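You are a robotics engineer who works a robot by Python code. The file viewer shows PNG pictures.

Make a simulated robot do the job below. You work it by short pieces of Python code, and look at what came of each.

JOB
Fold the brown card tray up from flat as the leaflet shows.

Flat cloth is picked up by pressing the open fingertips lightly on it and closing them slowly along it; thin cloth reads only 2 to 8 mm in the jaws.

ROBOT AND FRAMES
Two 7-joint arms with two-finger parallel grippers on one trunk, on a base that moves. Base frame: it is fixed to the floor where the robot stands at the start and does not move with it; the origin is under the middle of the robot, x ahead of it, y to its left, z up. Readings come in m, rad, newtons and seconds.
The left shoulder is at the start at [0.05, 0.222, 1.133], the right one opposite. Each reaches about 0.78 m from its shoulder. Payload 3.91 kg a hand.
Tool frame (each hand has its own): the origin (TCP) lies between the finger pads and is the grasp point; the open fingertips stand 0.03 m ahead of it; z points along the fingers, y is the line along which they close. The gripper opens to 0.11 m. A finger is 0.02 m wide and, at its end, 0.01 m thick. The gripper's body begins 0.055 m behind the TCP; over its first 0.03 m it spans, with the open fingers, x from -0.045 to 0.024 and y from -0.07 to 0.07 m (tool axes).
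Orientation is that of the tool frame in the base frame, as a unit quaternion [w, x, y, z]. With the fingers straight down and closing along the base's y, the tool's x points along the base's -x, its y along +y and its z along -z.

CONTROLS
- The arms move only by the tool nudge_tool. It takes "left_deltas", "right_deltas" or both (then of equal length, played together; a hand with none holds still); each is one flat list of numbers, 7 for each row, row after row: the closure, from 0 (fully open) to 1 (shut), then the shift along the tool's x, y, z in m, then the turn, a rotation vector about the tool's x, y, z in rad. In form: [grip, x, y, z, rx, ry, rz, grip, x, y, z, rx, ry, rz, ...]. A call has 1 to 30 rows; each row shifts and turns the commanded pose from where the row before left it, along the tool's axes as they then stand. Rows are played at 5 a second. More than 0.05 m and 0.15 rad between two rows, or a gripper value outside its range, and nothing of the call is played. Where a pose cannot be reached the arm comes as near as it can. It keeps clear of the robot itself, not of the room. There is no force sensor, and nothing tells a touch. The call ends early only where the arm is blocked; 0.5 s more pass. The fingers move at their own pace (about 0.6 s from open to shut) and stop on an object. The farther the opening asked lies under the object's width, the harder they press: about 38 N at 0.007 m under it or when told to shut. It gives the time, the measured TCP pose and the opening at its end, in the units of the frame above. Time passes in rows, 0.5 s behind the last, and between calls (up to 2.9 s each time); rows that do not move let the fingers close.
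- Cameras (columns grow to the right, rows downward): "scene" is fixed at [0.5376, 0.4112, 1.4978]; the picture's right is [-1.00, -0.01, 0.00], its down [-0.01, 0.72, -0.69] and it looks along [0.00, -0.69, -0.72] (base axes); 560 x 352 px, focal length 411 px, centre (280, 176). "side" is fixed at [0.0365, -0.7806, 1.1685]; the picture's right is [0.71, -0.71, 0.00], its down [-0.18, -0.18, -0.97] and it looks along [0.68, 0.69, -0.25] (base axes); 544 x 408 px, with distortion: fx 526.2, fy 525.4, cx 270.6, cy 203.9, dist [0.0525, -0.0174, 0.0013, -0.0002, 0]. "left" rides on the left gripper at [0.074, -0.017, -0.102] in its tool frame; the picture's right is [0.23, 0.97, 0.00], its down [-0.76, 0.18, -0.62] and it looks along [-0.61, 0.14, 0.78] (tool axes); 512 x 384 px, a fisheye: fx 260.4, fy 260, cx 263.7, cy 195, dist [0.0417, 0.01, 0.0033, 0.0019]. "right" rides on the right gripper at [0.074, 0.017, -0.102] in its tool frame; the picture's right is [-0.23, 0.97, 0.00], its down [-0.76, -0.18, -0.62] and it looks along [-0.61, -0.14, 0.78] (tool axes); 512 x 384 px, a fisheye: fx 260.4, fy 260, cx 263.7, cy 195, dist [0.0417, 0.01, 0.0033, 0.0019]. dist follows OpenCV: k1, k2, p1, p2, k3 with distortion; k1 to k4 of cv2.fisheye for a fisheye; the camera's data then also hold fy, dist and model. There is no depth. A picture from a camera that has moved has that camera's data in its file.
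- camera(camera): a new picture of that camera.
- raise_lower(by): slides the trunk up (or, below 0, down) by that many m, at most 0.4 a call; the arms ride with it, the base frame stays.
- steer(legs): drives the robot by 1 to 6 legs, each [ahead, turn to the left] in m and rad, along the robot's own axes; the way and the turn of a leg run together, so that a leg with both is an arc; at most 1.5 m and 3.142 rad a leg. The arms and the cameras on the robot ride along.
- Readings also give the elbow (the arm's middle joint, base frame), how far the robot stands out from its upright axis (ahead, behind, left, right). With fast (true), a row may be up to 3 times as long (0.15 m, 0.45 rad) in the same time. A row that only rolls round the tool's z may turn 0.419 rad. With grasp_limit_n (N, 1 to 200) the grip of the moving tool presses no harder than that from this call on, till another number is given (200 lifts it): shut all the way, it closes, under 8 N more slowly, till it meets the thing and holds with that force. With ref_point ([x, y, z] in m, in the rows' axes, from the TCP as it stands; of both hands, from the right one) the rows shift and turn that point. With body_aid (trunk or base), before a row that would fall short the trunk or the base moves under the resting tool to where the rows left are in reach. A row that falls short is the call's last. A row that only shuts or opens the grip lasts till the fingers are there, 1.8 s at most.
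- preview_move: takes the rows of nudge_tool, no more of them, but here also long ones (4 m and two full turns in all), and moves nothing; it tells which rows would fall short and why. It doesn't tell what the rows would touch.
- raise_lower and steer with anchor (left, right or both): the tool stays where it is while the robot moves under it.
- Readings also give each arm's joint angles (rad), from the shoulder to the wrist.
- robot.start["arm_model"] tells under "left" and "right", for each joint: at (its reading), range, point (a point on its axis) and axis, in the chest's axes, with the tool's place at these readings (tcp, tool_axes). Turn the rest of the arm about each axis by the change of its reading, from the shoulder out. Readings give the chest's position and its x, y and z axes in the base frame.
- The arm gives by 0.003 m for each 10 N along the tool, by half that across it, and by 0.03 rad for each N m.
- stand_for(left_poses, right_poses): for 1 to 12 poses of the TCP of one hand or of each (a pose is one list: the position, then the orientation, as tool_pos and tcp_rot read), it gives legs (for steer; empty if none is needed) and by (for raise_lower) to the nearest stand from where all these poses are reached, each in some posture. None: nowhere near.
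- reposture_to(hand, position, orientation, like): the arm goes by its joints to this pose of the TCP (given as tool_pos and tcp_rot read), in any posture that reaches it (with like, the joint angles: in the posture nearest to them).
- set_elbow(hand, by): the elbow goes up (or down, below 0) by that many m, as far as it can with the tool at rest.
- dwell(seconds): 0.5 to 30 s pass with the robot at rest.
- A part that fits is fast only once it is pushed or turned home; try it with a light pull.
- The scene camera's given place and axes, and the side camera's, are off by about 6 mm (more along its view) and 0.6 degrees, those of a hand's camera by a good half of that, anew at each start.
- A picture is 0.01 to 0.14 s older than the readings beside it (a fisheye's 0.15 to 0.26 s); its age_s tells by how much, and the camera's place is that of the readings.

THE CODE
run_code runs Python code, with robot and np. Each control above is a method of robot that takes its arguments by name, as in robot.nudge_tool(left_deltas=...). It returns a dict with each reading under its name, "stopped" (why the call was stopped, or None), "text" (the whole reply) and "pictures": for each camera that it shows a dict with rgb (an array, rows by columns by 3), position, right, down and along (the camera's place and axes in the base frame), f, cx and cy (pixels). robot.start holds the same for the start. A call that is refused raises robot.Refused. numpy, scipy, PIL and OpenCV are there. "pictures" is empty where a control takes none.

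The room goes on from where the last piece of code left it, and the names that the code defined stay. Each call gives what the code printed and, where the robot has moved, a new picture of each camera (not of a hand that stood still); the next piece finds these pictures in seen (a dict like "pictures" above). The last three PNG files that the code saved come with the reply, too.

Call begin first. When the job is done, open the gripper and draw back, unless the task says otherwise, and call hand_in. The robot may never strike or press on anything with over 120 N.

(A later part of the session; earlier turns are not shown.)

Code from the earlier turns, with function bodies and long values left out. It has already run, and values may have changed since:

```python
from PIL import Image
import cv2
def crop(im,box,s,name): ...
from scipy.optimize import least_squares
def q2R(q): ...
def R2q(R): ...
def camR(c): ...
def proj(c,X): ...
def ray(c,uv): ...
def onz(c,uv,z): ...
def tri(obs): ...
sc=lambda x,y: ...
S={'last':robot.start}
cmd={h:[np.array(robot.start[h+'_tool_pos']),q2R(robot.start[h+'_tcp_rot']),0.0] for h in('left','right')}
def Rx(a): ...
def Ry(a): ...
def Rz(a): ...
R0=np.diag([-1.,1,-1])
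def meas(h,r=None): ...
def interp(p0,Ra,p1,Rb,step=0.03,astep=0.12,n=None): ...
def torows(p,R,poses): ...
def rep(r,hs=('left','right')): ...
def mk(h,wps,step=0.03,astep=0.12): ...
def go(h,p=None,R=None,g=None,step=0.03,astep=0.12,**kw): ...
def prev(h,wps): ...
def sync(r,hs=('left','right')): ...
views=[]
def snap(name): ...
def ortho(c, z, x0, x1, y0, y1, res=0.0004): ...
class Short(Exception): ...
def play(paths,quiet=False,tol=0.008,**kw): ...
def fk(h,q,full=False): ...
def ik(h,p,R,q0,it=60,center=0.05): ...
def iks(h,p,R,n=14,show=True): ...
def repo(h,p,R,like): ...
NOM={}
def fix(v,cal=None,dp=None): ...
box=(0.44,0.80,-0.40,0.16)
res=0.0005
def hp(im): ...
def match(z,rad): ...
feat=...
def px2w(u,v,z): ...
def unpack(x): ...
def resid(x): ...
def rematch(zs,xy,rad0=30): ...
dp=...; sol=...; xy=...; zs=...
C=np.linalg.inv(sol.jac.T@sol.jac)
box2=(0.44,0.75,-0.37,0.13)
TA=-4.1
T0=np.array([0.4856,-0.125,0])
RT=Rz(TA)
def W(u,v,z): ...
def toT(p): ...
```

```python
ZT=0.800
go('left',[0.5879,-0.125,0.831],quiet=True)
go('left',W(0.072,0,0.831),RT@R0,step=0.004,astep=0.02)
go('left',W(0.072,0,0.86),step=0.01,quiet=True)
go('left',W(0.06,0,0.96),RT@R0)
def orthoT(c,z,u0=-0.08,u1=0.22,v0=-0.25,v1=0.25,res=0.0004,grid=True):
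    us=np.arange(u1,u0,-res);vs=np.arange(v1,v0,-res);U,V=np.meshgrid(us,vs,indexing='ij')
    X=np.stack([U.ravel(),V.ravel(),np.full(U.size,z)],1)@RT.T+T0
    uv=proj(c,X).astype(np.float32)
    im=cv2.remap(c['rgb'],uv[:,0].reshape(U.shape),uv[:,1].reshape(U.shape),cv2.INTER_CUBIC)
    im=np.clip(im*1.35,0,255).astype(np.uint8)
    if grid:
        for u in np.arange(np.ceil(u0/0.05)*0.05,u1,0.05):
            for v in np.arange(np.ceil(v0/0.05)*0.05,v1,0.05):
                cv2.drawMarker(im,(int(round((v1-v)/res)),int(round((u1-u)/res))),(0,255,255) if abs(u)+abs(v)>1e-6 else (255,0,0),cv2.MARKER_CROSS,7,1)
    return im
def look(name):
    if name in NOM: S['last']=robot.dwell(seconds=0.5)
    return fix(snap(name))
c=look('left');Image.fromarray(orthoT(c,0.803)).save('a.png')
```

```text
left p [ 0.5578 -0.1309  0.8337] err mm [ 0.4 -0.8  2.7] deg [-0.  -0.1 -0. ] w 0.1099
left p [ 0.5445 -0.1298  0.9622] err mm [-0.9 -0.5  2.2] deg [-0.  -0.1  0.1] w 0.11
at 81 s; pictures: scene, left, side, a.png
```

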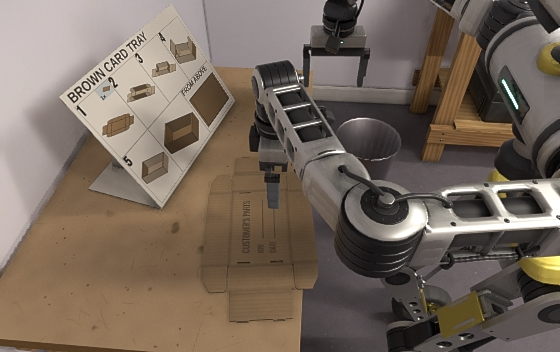

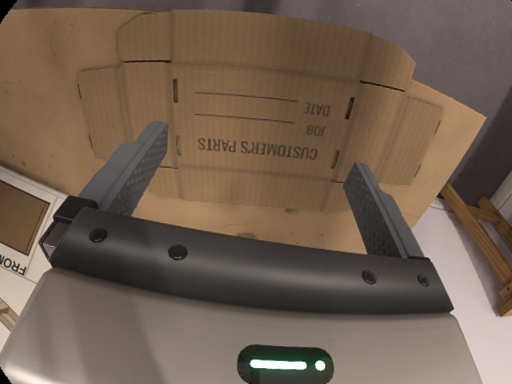

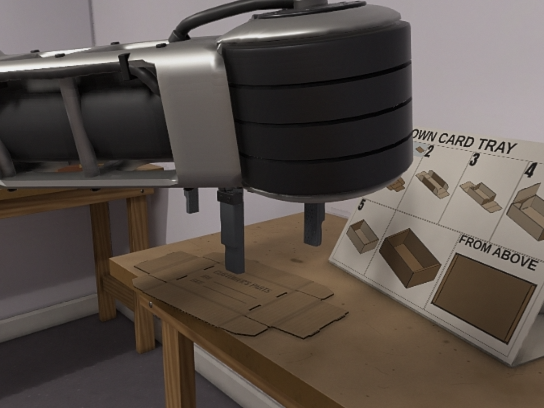

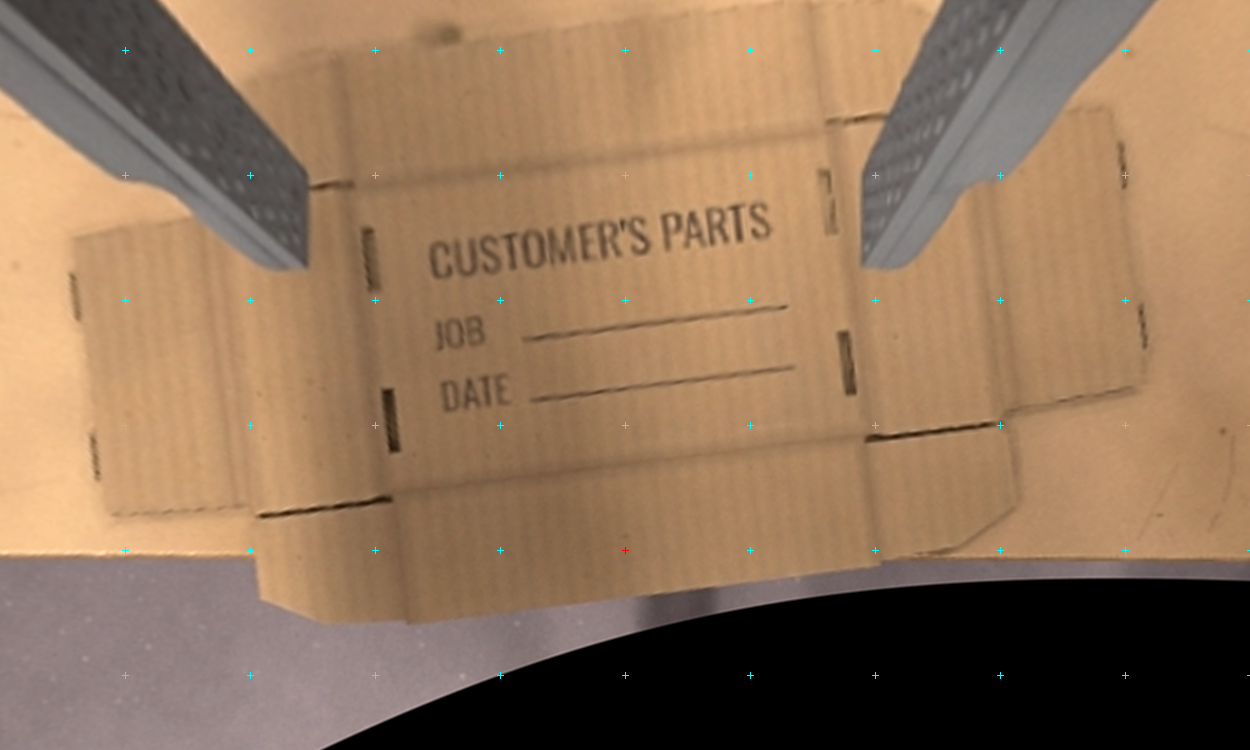

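```python
# template of the base in blank coordinates (a across, b along)
def planeimg(c,o,ea,eb,a0,a1,b0,b1,res):
    A,B=np.meshgrid(np.arange(a1,a0,-res),np.arange(b1,b0,-res),indexing='ij')
    uv=proj(c,o+A.reshape(-1,1)*ea+B.reshape(-1,1)*eb).astype(np.float32)
    return cv2.remap(c['rgb'],uv[:,0].reshape(A.shape),uv[:,1].reshape(A.shape),cv2.INTER_CUBIC)
Rb=Rz(3.7);TPL=hp(planeimg(fix(views[0],None,dp[0]),np.array([0.5879,-0.125,0.8036]),Rb[:,0],Rb[:,1],-0.045,0.045,-0.08,0.08,0.0005))
def findbase(c,guess,z=0.803,span=8,rad=0.03,sub=None):
    best=(-1,)
    T=TPL;ar=(-0.045,0.045,-0.08,0.08)
    if sub is not None:
        ar=sub;T=TPL[int(round((0.045-sub[1])/0.0005)):int(round((0.045-sub[0])/0.0005)),int(round((0.08-sub[3])/0.0005)):int(round((0.08-sub[2])/0.0005))]
    def tr(an):
        R=Rz(TA+an);o=W(guess[0],guess[1],z)
        I=hp(planeimg(c,o,R[:,0],R[:,1],ar[0]-rad,ar[1]+rad,ar[2]-rad,ar[3]+rad,0.0005))
        M=cv2.matchTemplate(I,T,cv2.TM_CCOEFF_NORMED);_,mx,_,(a,b)=cv2.minMaxLoc(M)
        return mx,toT(o+R[:,0]*(rad-b*0.0005)+R[:,1]*(rad-a*0.0005)),an
    best=max([tr(an) for an in np.arange(guess[2]-span,guess[2]+span+.1,1.0)],key=lambda t:t[0])
    best=max([tr(an) for an in np.arange(best[2]-0.8,best[2]+0.81,0.2)],key=lambda t:t[0])
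    return np.array([best[1][0],best[1][1],best[2]]),round(best[0],2)
B,sc_=findbase(c,(0.09,0,5));print(B,sc_)
def Rwall(th,s,an=0):
    z=np.array([np.cos(np.radians(th)),0,-np.sin(np.radians(th))]);x=np.array([0,s,0.]);return Rz(TA+an)@np.stack([x,np.cross(z,x),z],1)
def follow(h,q,poses):
    out=[]
    for p,R in poses:
        q,e,m=ik(h,p,R,q,it=25);out.append((q,e,m))
    return out
for s in(1,-1):
    poses=[(W(0.012,0,0.8015)-Rwall(t,s)[:,2]*0.048,Rwall(t,s)) for t in range(0,121,20)]
    print('s',s)
    for q,m in iks('right',*poses[0]):
        f=follow('right',q,poses);print('  ',np.round([x[2] for x in f],2),np.round(max(x[1] for x in f),3),np.round(f[-1][0],2))
```

```text
[0.0954 0.0057 6.8   ] 0.96
s 1
[-0.09  0.04 -1.    1.6   1.48  1.    0.06] margin 0.44 elbow [ 0.09 -0.34  0.84]
   [0.42 0.36 0.22 0.02 0.02 0.02 0.02] 0.214 [ 0.9  -0.38  0.37  0.89  2.49  1.99 -1.4 ]
s -1
[ 0.05  0.11 -1.16  1.6  -1.51 -1.16  0.06] margin 0.51 elbow [ 0.13 -0.36  0.84]
   [0.51 0.46 0.36 0.17 0.12 0.32 0.17] 0.0 [ 1.25 -0.15 -1.36  0.64  1.54 -1.84 -0.77]
at 81 s; pictures: none, as the robot has not moved
```

```python
for dz in(0,-0.08,-0.15):
  S['dz']=dz
  for s in(-1,1):
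    poses=[(W(0.012,0,0.8015)-Rwall(t,s)[:,2]*0.048,Rwall(t,s)) for t in range(0,121,10)]
    print('dz',dz,'s',s)
    for q,m in iks('right',*poses[0],show=False):
        f=follow('right',q,poses)
        for x in f[::2]: print('   ',np.round(x[0],2),'%.3f %.2f'%x[1:],np.round(fk('right',x[0],True)[2][3],2))
        print()
S['dz']=0
```

```text
dz 0 s -1
    [ 0.06  0.11 -1.17  1.6  -1.5  -1.17  0.06] 0.000 0.51 [ 0.13 -0.36  0.84]
    [ 0.02  0.06 -1.06  1.85 -1.04 -1.2  -0.42] 0.000 0.46 [ 0.12 -0.35  0.84]
    [ 0.13 -0.03 -0.96  1.95 -0.6  -1.5  -0.72] 0.000 0.37 [ 0.16 -0.32  0.84]
    [ 0.44 -0.03 -0.93  1.87 -0.09 -1.84 -0.67] 0.000 0.16 [ 0.24 -0.33  0.87]
    [ 1.11  0.17 -1.37  1.64  0.95 -1.67 -0.2 ] 0.000 0.33 [ 0.37 -0.4   1.01]
    [ 1.3   0.1  -1.52  1.26  1.47 -1.59 -0.4 ] 0.000 0.42 [ 0.39 -0.38  1.06]
    [ 1.26 -0.14 -1.38  0.64  1.57 -1.83 -0.77] 0.000 0.18 [ 0.39 -0.3   1.05]

dz 0 s 1
    [-0.11  0.02 -0.98  1.6   1.46  0.98  0.06] 0.000 0.42 [ 0.08 -0.34  0.84]
    [-0.13 -0.03 -0.92  1.85  2.02  1.05 -0.51] 0.000 0.37 [ 0.08 -0.32  0.84]
    [-0.05 -0.18 -0.81  1.95  2.41  1.35 -0.91] 0.000 0.22 [ 0.11 -0.28  0.84]
    [ 0.09 -0.38 -0.62  1.87  2.59  1.68 -1.15] 0.001 0.02 [ 0.15 -0.23  0.86]
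    [ 0.38 -0.38 -0.47  1.64  2.84  1.99 -1.13] 0.021 0.02 [ 0.23 -0.24  0.89]
    [ 0.62 -0.38 -0.2   1.3   2.84  1.99 -1.22] 0.110 0.02 [ 0.29 -0.24  0.92]
    [ 0.9  -0.38  0.38  0.9   2.47  1.99 -1.41] 0.219 0.02 [ 0.34 -0.26  0.97]

dz -0.08 s -1
    [ 0.03  0.09 -1.12  1.87 -1.4  -1.15 -0.25] 0.000 0.49 [ 0.12 -0.36  0.76]
    [ 0.04 -0.02 -1.03  2.05 -0.97 -1.33 -0.69] 0.000 0.38 [ 0.13 -0.32  0.76]
    [ 0.2  -0.16 -0.92  2.08 -0.61 -1.71 -0.91] 0.000 0.24 [ 0.18 -0.29  0.77]
    [ 0.52 -0.17 -0.82  1.96 -0.14 -1.99 -0.81] 0.032 0.02 [ 0.27 -0.29  0.81]
    [ 1.43  0.19 -1.48  1.69  1.27 -1.64 -0.09] 0.000 0.37 [ 0.39 -0.4   1.01]
    [ 1.5   0.11 -1.53  1.32  1.66 -1.65 -0.35] 0.000 0.36 [ 0.4  -0.38  1.03]
    [ 1.42 -0.08 -1.42  0.78  1.76 -1.91 -0.64] 0.000 0.10 [ 0.4  -0.32  1.01]

    [-0.13 -0.   -0.97  1.87  1.62  0.96  2.87] 0.000 0.13 [ 0.08 -0.33  0.76]
    [-0.2  -0.19 -0.87  2.05  2.06  1.07  2.29] 0.000 0.21 [ 0.06 -0.27  0.77]
    [-0.06 -0.38 -0.78  2.08  2.33  1.48  1.97] 0.000 0.02 [ 0.11 -0.22  0.78]
    [ 0.3  -0.38 -0.66  1.95  2.64  1.97  1.99] 0.015 0.02 [ 0.21 -0.23  0.8 ]
    [ 0.52 -0.38 -0.41  1.72  2.73  1.99  1.88] 0.109 0.02 [ 0.26 -0.24  0.83]
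    [ 0.76 -0.38 -0.01  1.47  2.38  1.99  1.55] 0.274 0.02 [ 0.32 -0.25  0.87]
    [ 1.01 -0.38  0.58  1.44  1.41  1.99  1.01] 0.470 0.02 [ 0.36 -0.26  0.92]

dz -0.08 s 1
    [-0.1   0.02 -1.    1.87  1.65  1.   -0.27] 0.000 0.42 [ 0.09 -0.34  0.76]
    [-0.08 -0.1  -0.95  2.05  2.12  1.21 -0.77] 0.000 0.30 [ 0.1  -0.3   0.76]
    [ 0.02 -0.31 -0.82  2.08  2.38  1.55 -1.1 ] 0.000 0.09 [ 0.13 -0.24  0.78]
    [ 0.3  -0.38 -0.66  1.95  2.65  1.98 -1.14] 0.011 0.02 [ 0.21 -0.23  0.8 ]
    [ 0.53 -0.38 -0.42  1.72  2.76  1.99 -1.23] 0.103 0.02 [ 0.27 -0.24  0.83]
    [ 0.76 -0.38 -0.05  1.44  2.53  1.99 -1.49] 0.240 0.02 [ 0.32 -0.25  0.87]
    [ 1.01 -0.38  0.57  1.43  1.44  1.99 -2.11] 0.466 0.02 [ 0.36 -0.26  0.92]

    [-0.04  0.06 -1.05  1.87 -1.45 -1.07  2.88] 0.000 0.12 [ 0.1  -0.35  0.76]
    [-0.13 -0.14 -0.91  2.05 -1.05 -1.15  2.34] 0.000 0.26 [ 0.08 -0.29  0.76]
    [ 0.04 -0.29 -0.83  2.08 -0.74 -1.57  2.06] 0.000 0.11 [ 0.14 -0.25  0.77]
    [ 0.32 -0.38 -0.67  1.95 -0.47 -1.99  2.02] 0.000 0.02 [ 0.21 -0.23  0.8 ]
    [ 0.59 -0.38 -0.5   1.71 -0.16 -1.99  2.09] 0.095 0.02 [ 0.28 -0.24  0.84]
    [ 1.37  0.1  -1.34  1.32  1.48 -1.78  2.79] 0.000 0.21 [ 0.4  -0.38  1.  ]
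    [ 1.43 -0.08 -1.47  0.79  1.8  -1.89  2.49] 0.000 0.12 [ 0.4  -0.32  1.02]

dz -0.15 s -1
    [ 0.05  0.03 -1.1   2.05 -1.29 -1.18 -0.52] 0.000 0.43 [ 0.13 -0.34  0.69]
    [ 0.12 -0.14 -1.02  2.17 -0.92 -1.48 -0.9 ] 0.000 0.26 [ 0.15 -0.29  0.69]
    [ 0.33 -0.29 -0.88  2.14 -0.63 -1.91 -1.05] 0.000 0.10 [ 0.22 -0.25  0.72]
    [ 0.51 -0.38 -0.63  1.97 -0.48 -1.99 -1.19] 0.072 0.02 [ 0.26 -0.24  0.75]
    [ 1.54  0.17 -1.37  1.68  1.39 -1.75 -0.1 ] 0.000 0.25 [ 0.4  -0.4   0.98]
    [ 1.65  0.11 -1.51  1.31  1.79 -1.72 -0.34] 0.000 0.28 [ 0.4  -0.38  1.01]
    [ 1.55 -0.08 -1.42  0.8   1.88 -1.99 -0.59] 0.001 0.02 [ 0.4  -0.33  0.98]

    [-0.14 -0.08 -0.96  2.05  1.75  0.96  2.56] 0.000 0.32 [ 0.08 -0.3   0.69]
    [-0.1  -0.28 -0.92  2.17  2.12  1.26  2.09] 0.000 0.12 [ 0.1  -0.25  0.7 ]
    [ 0.2  -0.38 -0.83  2.14  2.39  1.8   1.95] 0.010 0.02 [ 0.18 -0.23  0.72]
    [ 0.47 -0.38 -0.61  1.98  2.58  1.99  1.88] 0.080 0.02 [ 0.25 -0.24  0.75]
    [ 0.71 -0.38 -0.28  1.76  2.4   1.99  1.57] 0.240 0.02 [ 0.3  -0.24  0.79]
    [ 1.03 -0.38  0.21  1.57  1.47  1.99  0.93] 0.466 0.02 [ 0.36 -0.26  0.86]
    [ 1.24 -0.38  0.72  1.39  1.04  1.99  0.73] 0.491 0.02 [ 0.38 -0.27  0.91]

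dz -0.15 s 1
    [-0.05 -0.03 -1.02  2.05 -1.35 -1.06  2.59] 0.000 0.37 [ 0.1  -0.32  0.69]
    [-0.03 -0.23 -0.95  2.17 -0.99 -1.34  2.14] 0.000 0.17 [ 0.11 -0.26  0.7 ]
    [ 0.22 -0.38 -0.84  2.14 -0.73 -1.82  1.97] 0.002 0.02 [ 0.19 -0.23  0.72]
    [ 0.49 -0.38 -0.62  1.97 -0.53 -1.99  1.91] 0.074 0.02 [ 0.25 -0.24  0.75]
    [ 0.81 -0.38 -0.46  1.71 -0.11 -1.99  2.11] 0.163 0.02 [ 0.32 -0.24  0.81]
    [ 1.63  0.11 -1.48  1.31  1.77 -1.74  2.8 ] 0.000 0.20 [ 0.4  -0.38  1.  ]
    [ 1.59 -0.07 -1.5   0.8   1.96 -1.96  2.54] 0.000 0.05 [ 0.4  -0.33  0.99]

    [-0.05 -0.03 -1.02  2.05  1.8   1.07 -0.55] 0.000 0.37 [ 0.1  -0.32  0.69]
    [ 0.   -0.21 -0.97  2.17  2.16  1.37 -0.98] 0.000 0.19 [ 0.12 -0.27  0.7 ]
    [ 0.21 -0.38 -0.83  2.14  2.4   1.81 -1.18] 0.006 0.02 [ 0.18 -0.23  0.72]
    [ 0.47 -0.38 -0.61  1.98  2.59  1.99 -1.26] 0.078 0.02 [ 0.25 -0.24  0.75]
    [ 0.71 -0.38 -0.3   1.75  2.46  1.99 -1.52] 0.226 0.02 [ 0.31 -0.24  0.79]
    [ 1.03 -0.38  0.2   1.57  1.5   1.99 -2.2 ] 0.462 0.02 [ 0.36 -0.26  0.86]
    [ 1.25 -0.38  0.69  1.34  1.    1.99 -2.46] 0.497 0.02 [ 0.38 -0.27  0.91]
at 81 s; pictures: none, as the robot has not moved
```

```python
go('left',[0.45,0.25,1.05],Rz(0)@R0,quiet=True)
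go('right',[0.42,-0.42,1.08],Rz(-90)@R0,quiet=True)
RR=RT@Rz(90)@R0;RL=RT@Rz(-90)@R0
print('right');o=iks('right',[0.45,-0.36,1.02],RR)
print('left');o2=iks('left',[0.50,0.18,1.02],RL)
```

```text
right
[ 1.88  0.94 -1.69  1.99 -1.35  1.62  2.62] margin 0.39 elbow [ 0.27 -0.59  1.19]
[ 1.71  0.94 -1.48  1.98  1.73 -1.72 -0.51] margin 0.28 elbow [ 0.28 -0.59  1.16]
[-0.59  2.52  0.57  1.98 -0.92  1.09  2.37] margin 0.04 elbow [ 0.24 -0.52  1.33]
left
[-0.58  2.16  0.54  1.87  2.01 -1.33 -1.01] margin 0.41 elbow [0.26 0.33 1.27]
[ 1.67  1.2  -1.44  1.87 -1.47  1.77  2.25] margin 0.24 elbow [0.28 0.36 1.15]
[ 1.58  1.19 -1.33  1.87  1.65 -1.81 -0.89] margin 0.20 elbow [0.28 0.36 1.14]
at 85 s; pictures: scene, right, left, side
```

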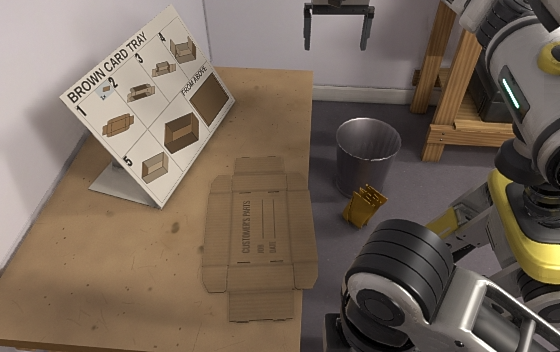

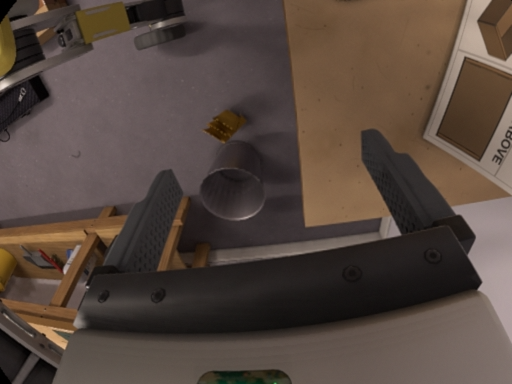

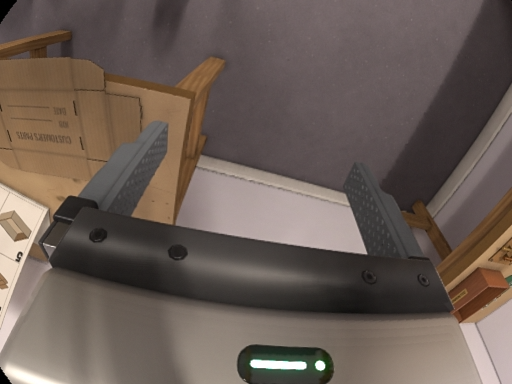

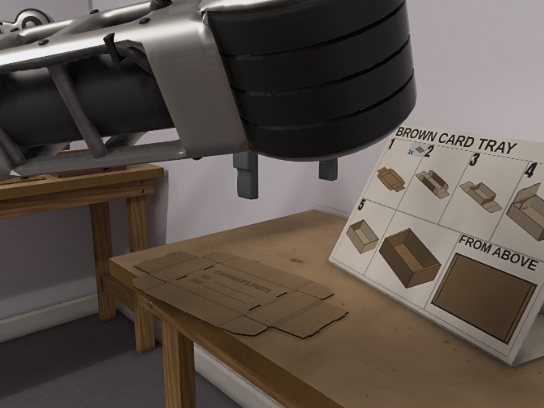

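```python
repo('right',[0.45,-0.36,1.05],RR,[1.71,0.94,-1.48,1.98,1.73,-1.72,-0.51])
repo('left',[0.50,0.18,1.05],RL,[1.58,1.19,-1.33,1.87,1.65,-1.81,-0.89])
wps=[(W(0.0,-0.10,0.95),Rwall(80,-1)),(W(-0.06,-0.03,0.88),Rwall(40,-1)),(W(-0.08,0.02,0.8015),Rwall(0,-1,6.8)),(W(-0.03,0.02,0.8015),Rwall(0,-1,6.8))]
print(prev('right',wps))
```

```text
right p [ 0.4492 -0.3599  1.0494] err mm [-0.8  0.1 -0.6] deg [ 0.1 -0.1  0.2] w 0.1104
[1.799, 0.923, -1.492, 1.953, 1.798, -1.758, -0.517]
left p [0.5013 0.1804 1.0507] err mm [1.3 0.4 0.7] deg [ 0.2  0.2 -0.1] w 0.11
[1.59, 1.159, -1.239, 1.829, 1.67, -1.909, -0.887]
every row is in reach
at 96 s; pictures: scene, right, left, side
```

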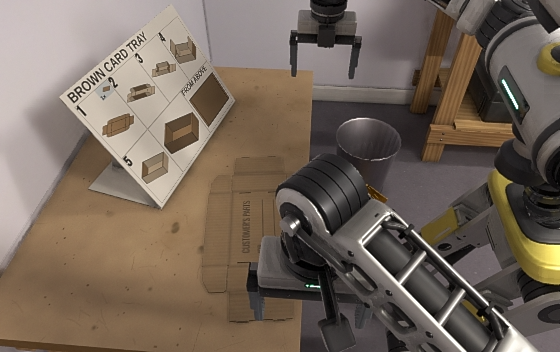

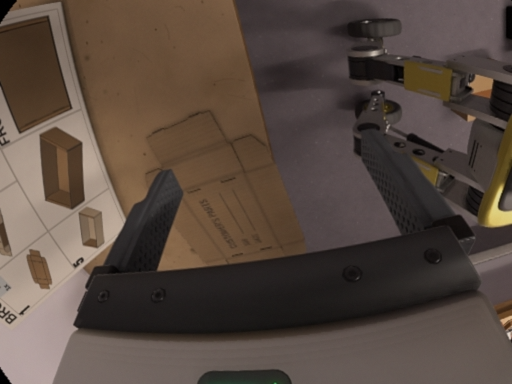

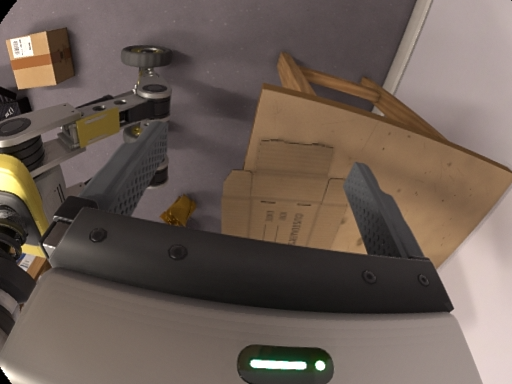

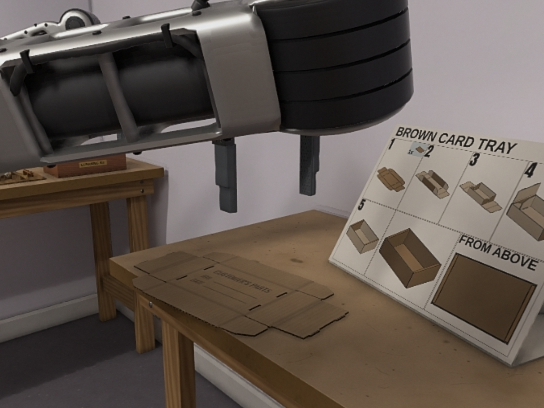

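```python
RLo=RT@Rx(-25)@Rz(-90)@R0;print(RLo[:,2])
go('left',W(0.04,0.27,0.87),RLo)
play({'right':mk('right',[(wps[0][0],wps[0][1],0.7),wps[1],(W(-0.09,0.02,0.8015),Rwall(0,-1,6.8))])})
print(S['last']['right_joint angles'])
```

```text
[-0.0302 -0.4215 -0.9063]
left p [0.5437 0.1416 0.8699] err mm [-1.1  0.2 -0.1] deg [ 0.1 -0.1 -0.2] w 0.11
right p [ 0.3965 -0.0965  0.8005] err mm [-0.8  2.1 -1. ] deg [-0.  -0.4  0.2] w 0.033
[0.888, -0.052, -2.295, 1.667, -0.621, -2.016, 0.489]
at 103 s; pictures: scene, right, left, side
```

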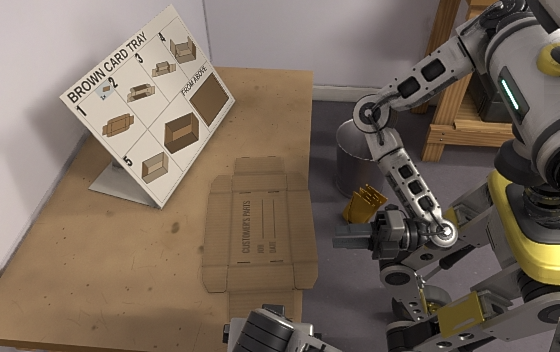

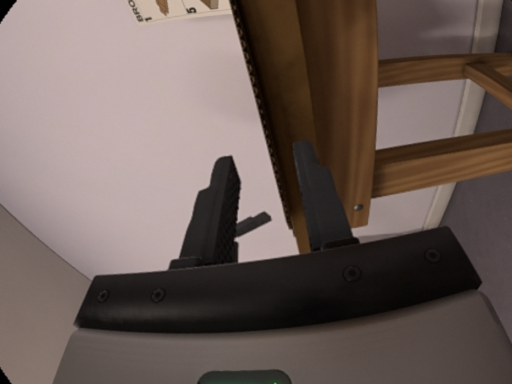

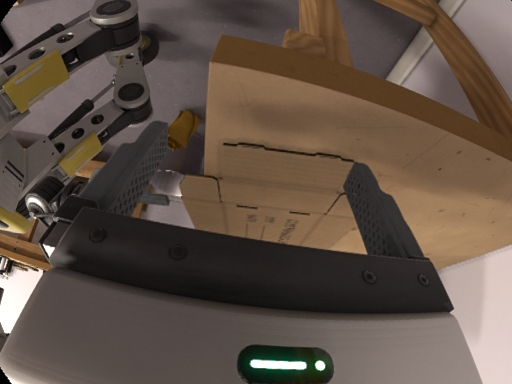

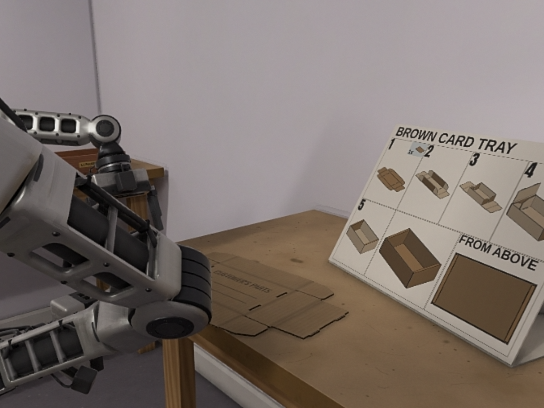

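```python
r=robot.set_elbow(hand='right',by=-0.04);S['last']=r;print(r['right_joint angles'],r['right_elbow']);rep(r,['right'])
Rg=Rwall(0,-1,6.8)
go('right',W(-0.0065,0.02,0.8015)-0.03*Rg[:,2],Rg,0.8,step=0.012)
c=look('right');crop(c['rgb'],(150,60,400,270),4,'a.png')
```

```text
[0.67, 0.099, -2.037, 1.674, -0.929, -1.824, 0.278] [0.278, -0.3713, 0.8954]
right p [ 0.3975 -0.0989  0.8011] err mm [ 0.2 -0.3 -0.4] deg [-0.1  0.1  0. ] w 0.033
right p [ 0.4508 -0.1066  0.8014] err mm [ 0.2 -0.6 -0.1] deg [-0.2 -0.   0. ] w 0.0222
at 105 s; pictures: scene, right, side, a.png
```

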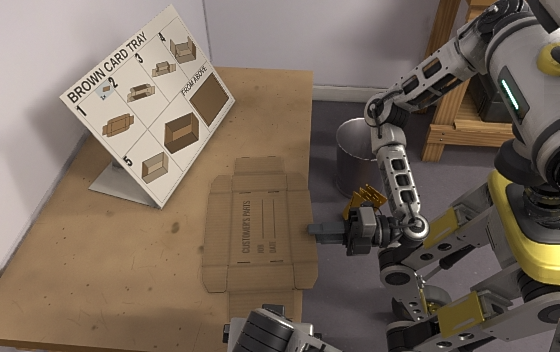

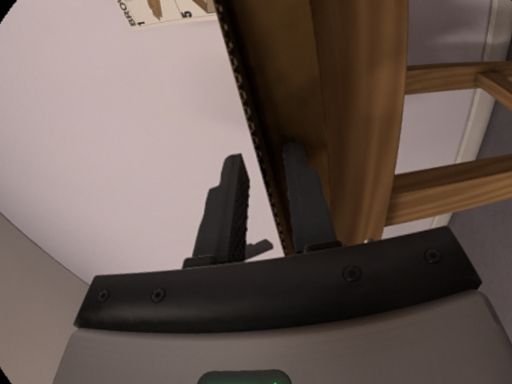

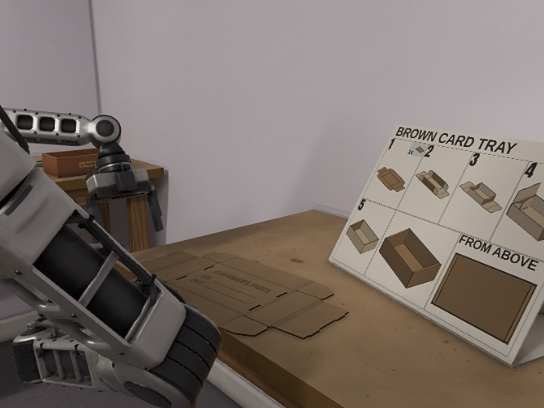

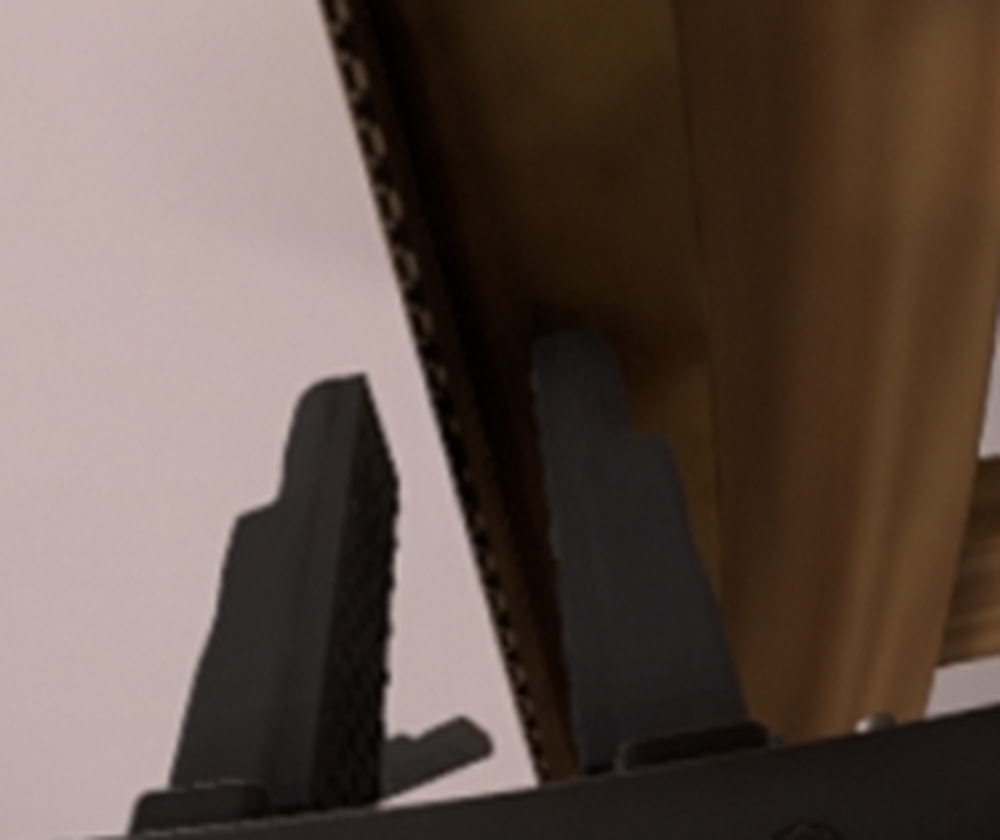

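```python
def grip(h,g,n=3,**kw): return play({h:[(cmd[h][0],cmd[h][1],g)]*n},**kw)
grip('right',1.0,5,grasp_limit_n=15)
def carry(p,R,B0,B1,dz=0):
    Rr=Rz(B1[2]-B0[2]);return W(B1[0],B1[1],dz)+Rr@(p-W(B0[0],B0[1],0)),Rr@R
B1=np.array([0.073,0,0])
p1,R1=carry(cmd['right'][0],cmd['right'][1],B,B1,0.0005)
go('right',p1,R1,step=0.004,astep=0.02)
grip('right',0.82,3)
go('left',W(0.05,0.16,0.90),RT@Rx(-10)@Rz(-90)@R0)
c=look('left');Image.fromarray(orthoT(c,0.803)).save('a.png');print(findbase(c,B1))
```

```text
right p [ 0.4505 -0.1063  0.8017] err mm [-0.1 -0.3  0.2] deg [-0.2 -0.2  0.1] w 0.0022
right p [ 0.4334 -0.0944  0.8011] err mm [ 2.2  0.3 -0.9] deg [-0.  -0.2  0.1] w 0.0022
right p [ 0.4333 -0.0943  0.8011] err mm [ 2.1  0.4 -0.9] deg [-0.  -0.2  0.1] w 0.02
left p [0.5472 0.0322 0.9002] err mm [0.3 1.2 0.2] deg [ 0.3 -0.1 -0. ] w 0.11
(array([ 0.0735, -0.001 ,  0.2   ]), 0.51)
at 112 s; pictures: scene, right, left, side, a.png
```

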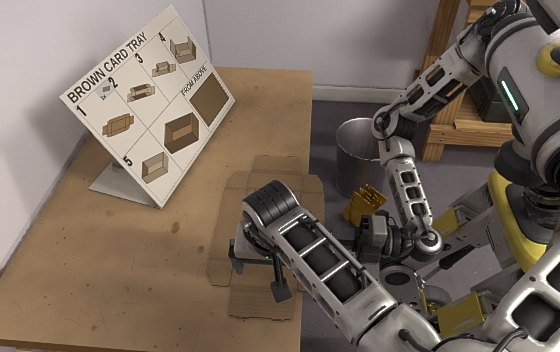

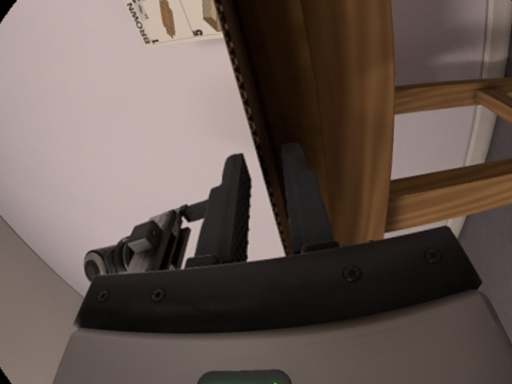

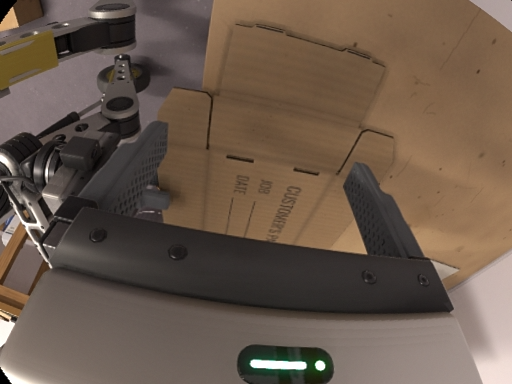

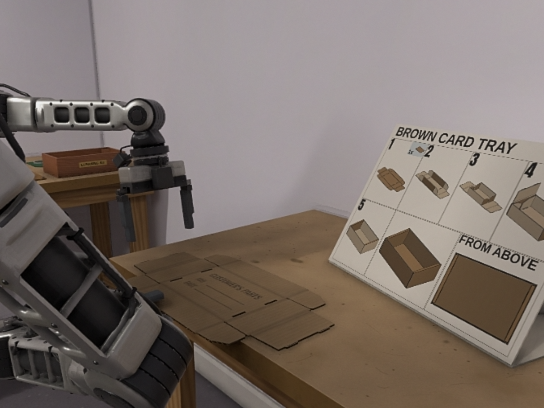

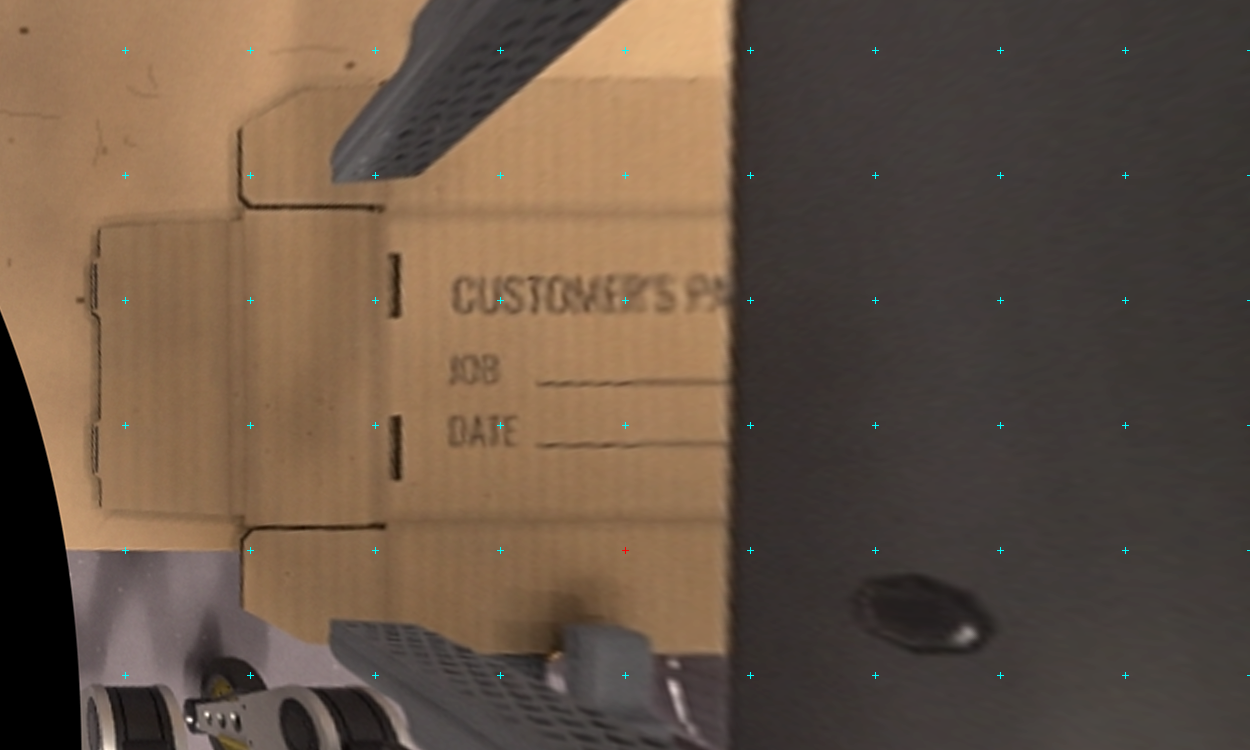

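```python
go('left',W(0.05,0.20,0.90),RT@Rx(-20)@Rz(-90)@R0,quiet=True)
def wallpose(th,uc,vc=0,zc=0.8018,d=0.018,an=0):
    R=Rwall(th,-1,an);return W(uc,vc,zc)-R[:,2]*(d+0.03),R
go('right',*wallpose(0,0.012),step=0.008)
grip('right',1.0,5,grasp_limit_n=20)
def arc(h,f,a0,a1,da=4,g=None,**kw):
    n=int(np.ceil(abs(a1-a0)/da));g=cmd[h][2] if g is None else g
    return play({h:[(*f(a0+(a1-a0)*(i+1)/n),g) for i in range(n)]},**kw)
print(prev('right',[wallpose(t,0.012) for t in range(10,125,10)]))
arc('right',lambda t:wallpose(t,0.012),0,50)
c=look('left');crop(c['rgb'],(100,60,420,270),4,'a.png');print(S['last']['right_joint angles'])
```

```text
right p [ 0.4497 -0.1223  0.8012] err mm [ 0.   0.1 -0.6] deg [-0.  -0.2  0.1] w 0.02
right p [ 0.45   -0.1223  0.8011] err mm [ 0.3  0.1 -0.7] deg [-0.1 -0.2  0.1] w 0.0023
every row is in reach
right p [ 0.4675 -0.1243  0.8393] err mm [ 0.7 -0.6  0.7] deg [-0.2 -0.7 -0. ] w 0.0023
[0.724, 0.169, -1.346, 1.932, 0.049, -1.772, -0.211]
at 119 s; pictures: scene, right, left, side, a.png
```

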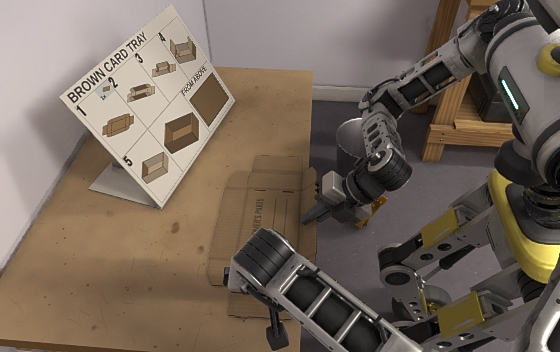

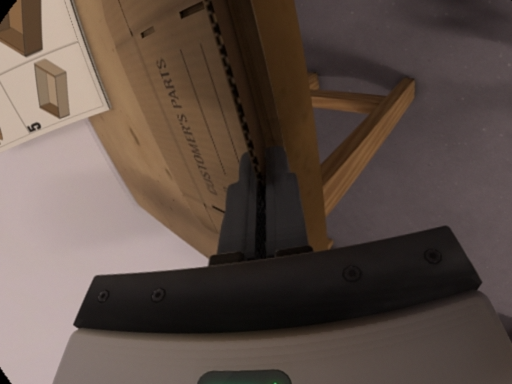

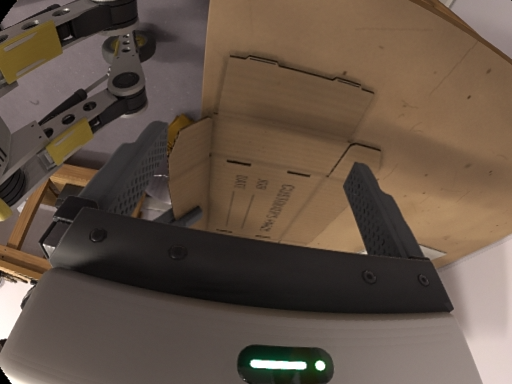

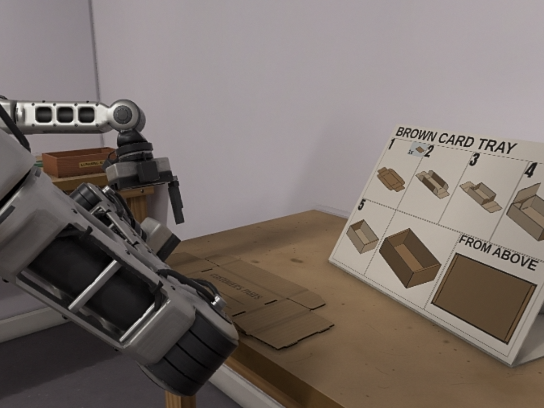

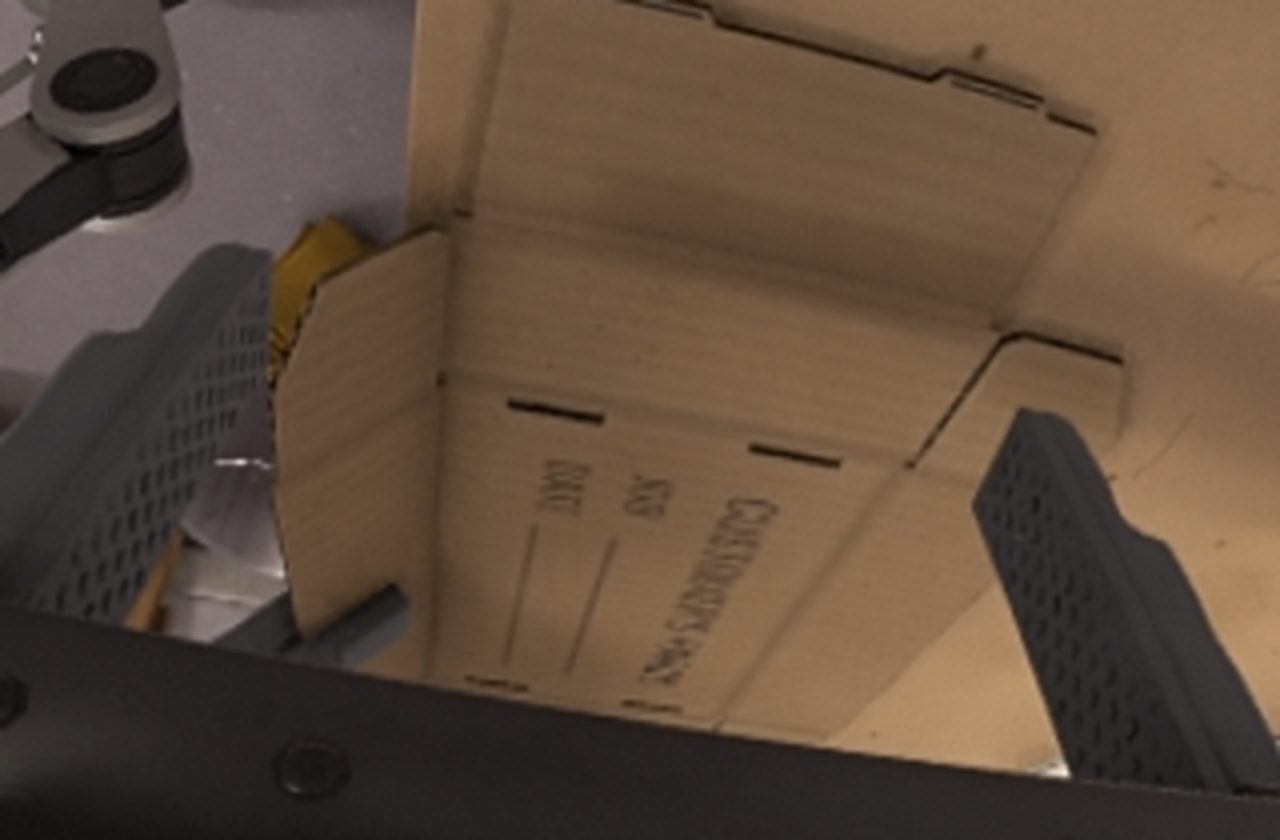

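```python
W2,L2,HW=0.0617,0.0958,0.052
def model(B,ang,zb=0.8015):
    # ang: w(sa), e(sa,sb), o(sb), s(sb), i(sb) in degrees
    R=Rz(TA+B[2]);o=W(B[0],B[1],zb);out={}
    X=lambda pts:np.array(pts)@R.T+o
    out['base']=X([[W2,L2,0],[W2,-L2,0],[-W2,-L2,0],[-W2,L2,0]])
    eb=np.array([0,1.,0]);ea=np.array([1.,0,0])
    for sa in(1,-1):
        t=np.radians(ang.get(('w',sa),0));d=np.array([sa*np.cos(t),0,np.sin(t)]);n=np.array([-sa*np.sin(t),0,np.cos(t)]);h=ea*sa*W2
        out['w',sa]=X([h+L2*eb,h+L2*eb+HW*d,h-L2*eb+HW*d,h-L2*eb])
        for sb in(1,-1):
            e=np.radians(ang.get(('e',sa,sb),0));s=sb*eb*np.cos(e)+n*np.sin(e);h2=h+sb*L2*eb
            out['e',sa,sb]=X([h2+s*a+d*b for a,b in[(0,.003),(0,.049),(.032,.049),(.057,.034),(.057,.007),(.054,.003)]])
    for sb in(1,-1):
        h=sb*L2*eb;t=0
        for k,l,w0,w1 in(('o',0.0555,0.062,0.062),('s',0.007,0.060,0.060),('i',0.052,0.058,0.056)):
            t+=np.radians(ang.get((k,sb),0));d=np.array([0,sb*np.cos(t),np.sin(t)])
            out[k,sb]=X([h+w0*ea,h+l*d+w1*ea,h+l*d-w1*ea,h-w0*ea]);h=h+l*d
    return out
def overlay(c,M,box=None,s=3,gain=1.3):
    H_,W_=c['rgb'].shape[:2];box=box or (0,0,W_,H_)
    im=np.array(Image.fromarray(c['rgb']).crop(box).resize((int((box[2]-box[0])*s),int((box[3]-box[1])*s)),Image.LANCZOS))
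    im=np.clip(im*gain,0,255).astype(np.uint8)
    for k,P_ in (M or {}).items():
        Q=np.vstack([np.linspace(P_[i],P_[(i+1)%len(P_)],12) for i in range(len(P_))])
        uv=(proj(c,Q)+0.5-box[:2])*s-0.5
        for p in uv: cv2.circle(im,(int(round(p[0])),int(round(p[1]))),1,(0,255,255),-1)
    return im
def sv(im,n): Image.fromarray(im).save(n+'.png')
arc('right',lambda t:wallpose(t,0.012),50,100)
c1=look('left')
grip('right',0.3,4)
c=look('left');cr=look('right')
B=np.array([0.0735,-0.001,0.2])
sv(overlay(c1,model(B,{('w',-1):100}),(100,60,420,270),4),'a')
sv(overlay(c,model(B,{('w',-1):80}),(100,60,420,270),4),'b')
sv(overlay(cr,model(B,{('w',-1):80}),(60,0,460,270),3),'c')
```

```text
right p [ 0.5053 -0.1265  0.8498] err mm [-0.6 -0.   0.7] deg [-0.2 -0.6  0.3] w 0.0023
right p [ 0.5064 -0.1268  0.8483] err mm [ 0.5 -0.3 -0.8] deg [ 0.2 -0.   0.2] w 0.0774
at 125 s; pictures: scene, right, side, a.png, b.png, c.png
```

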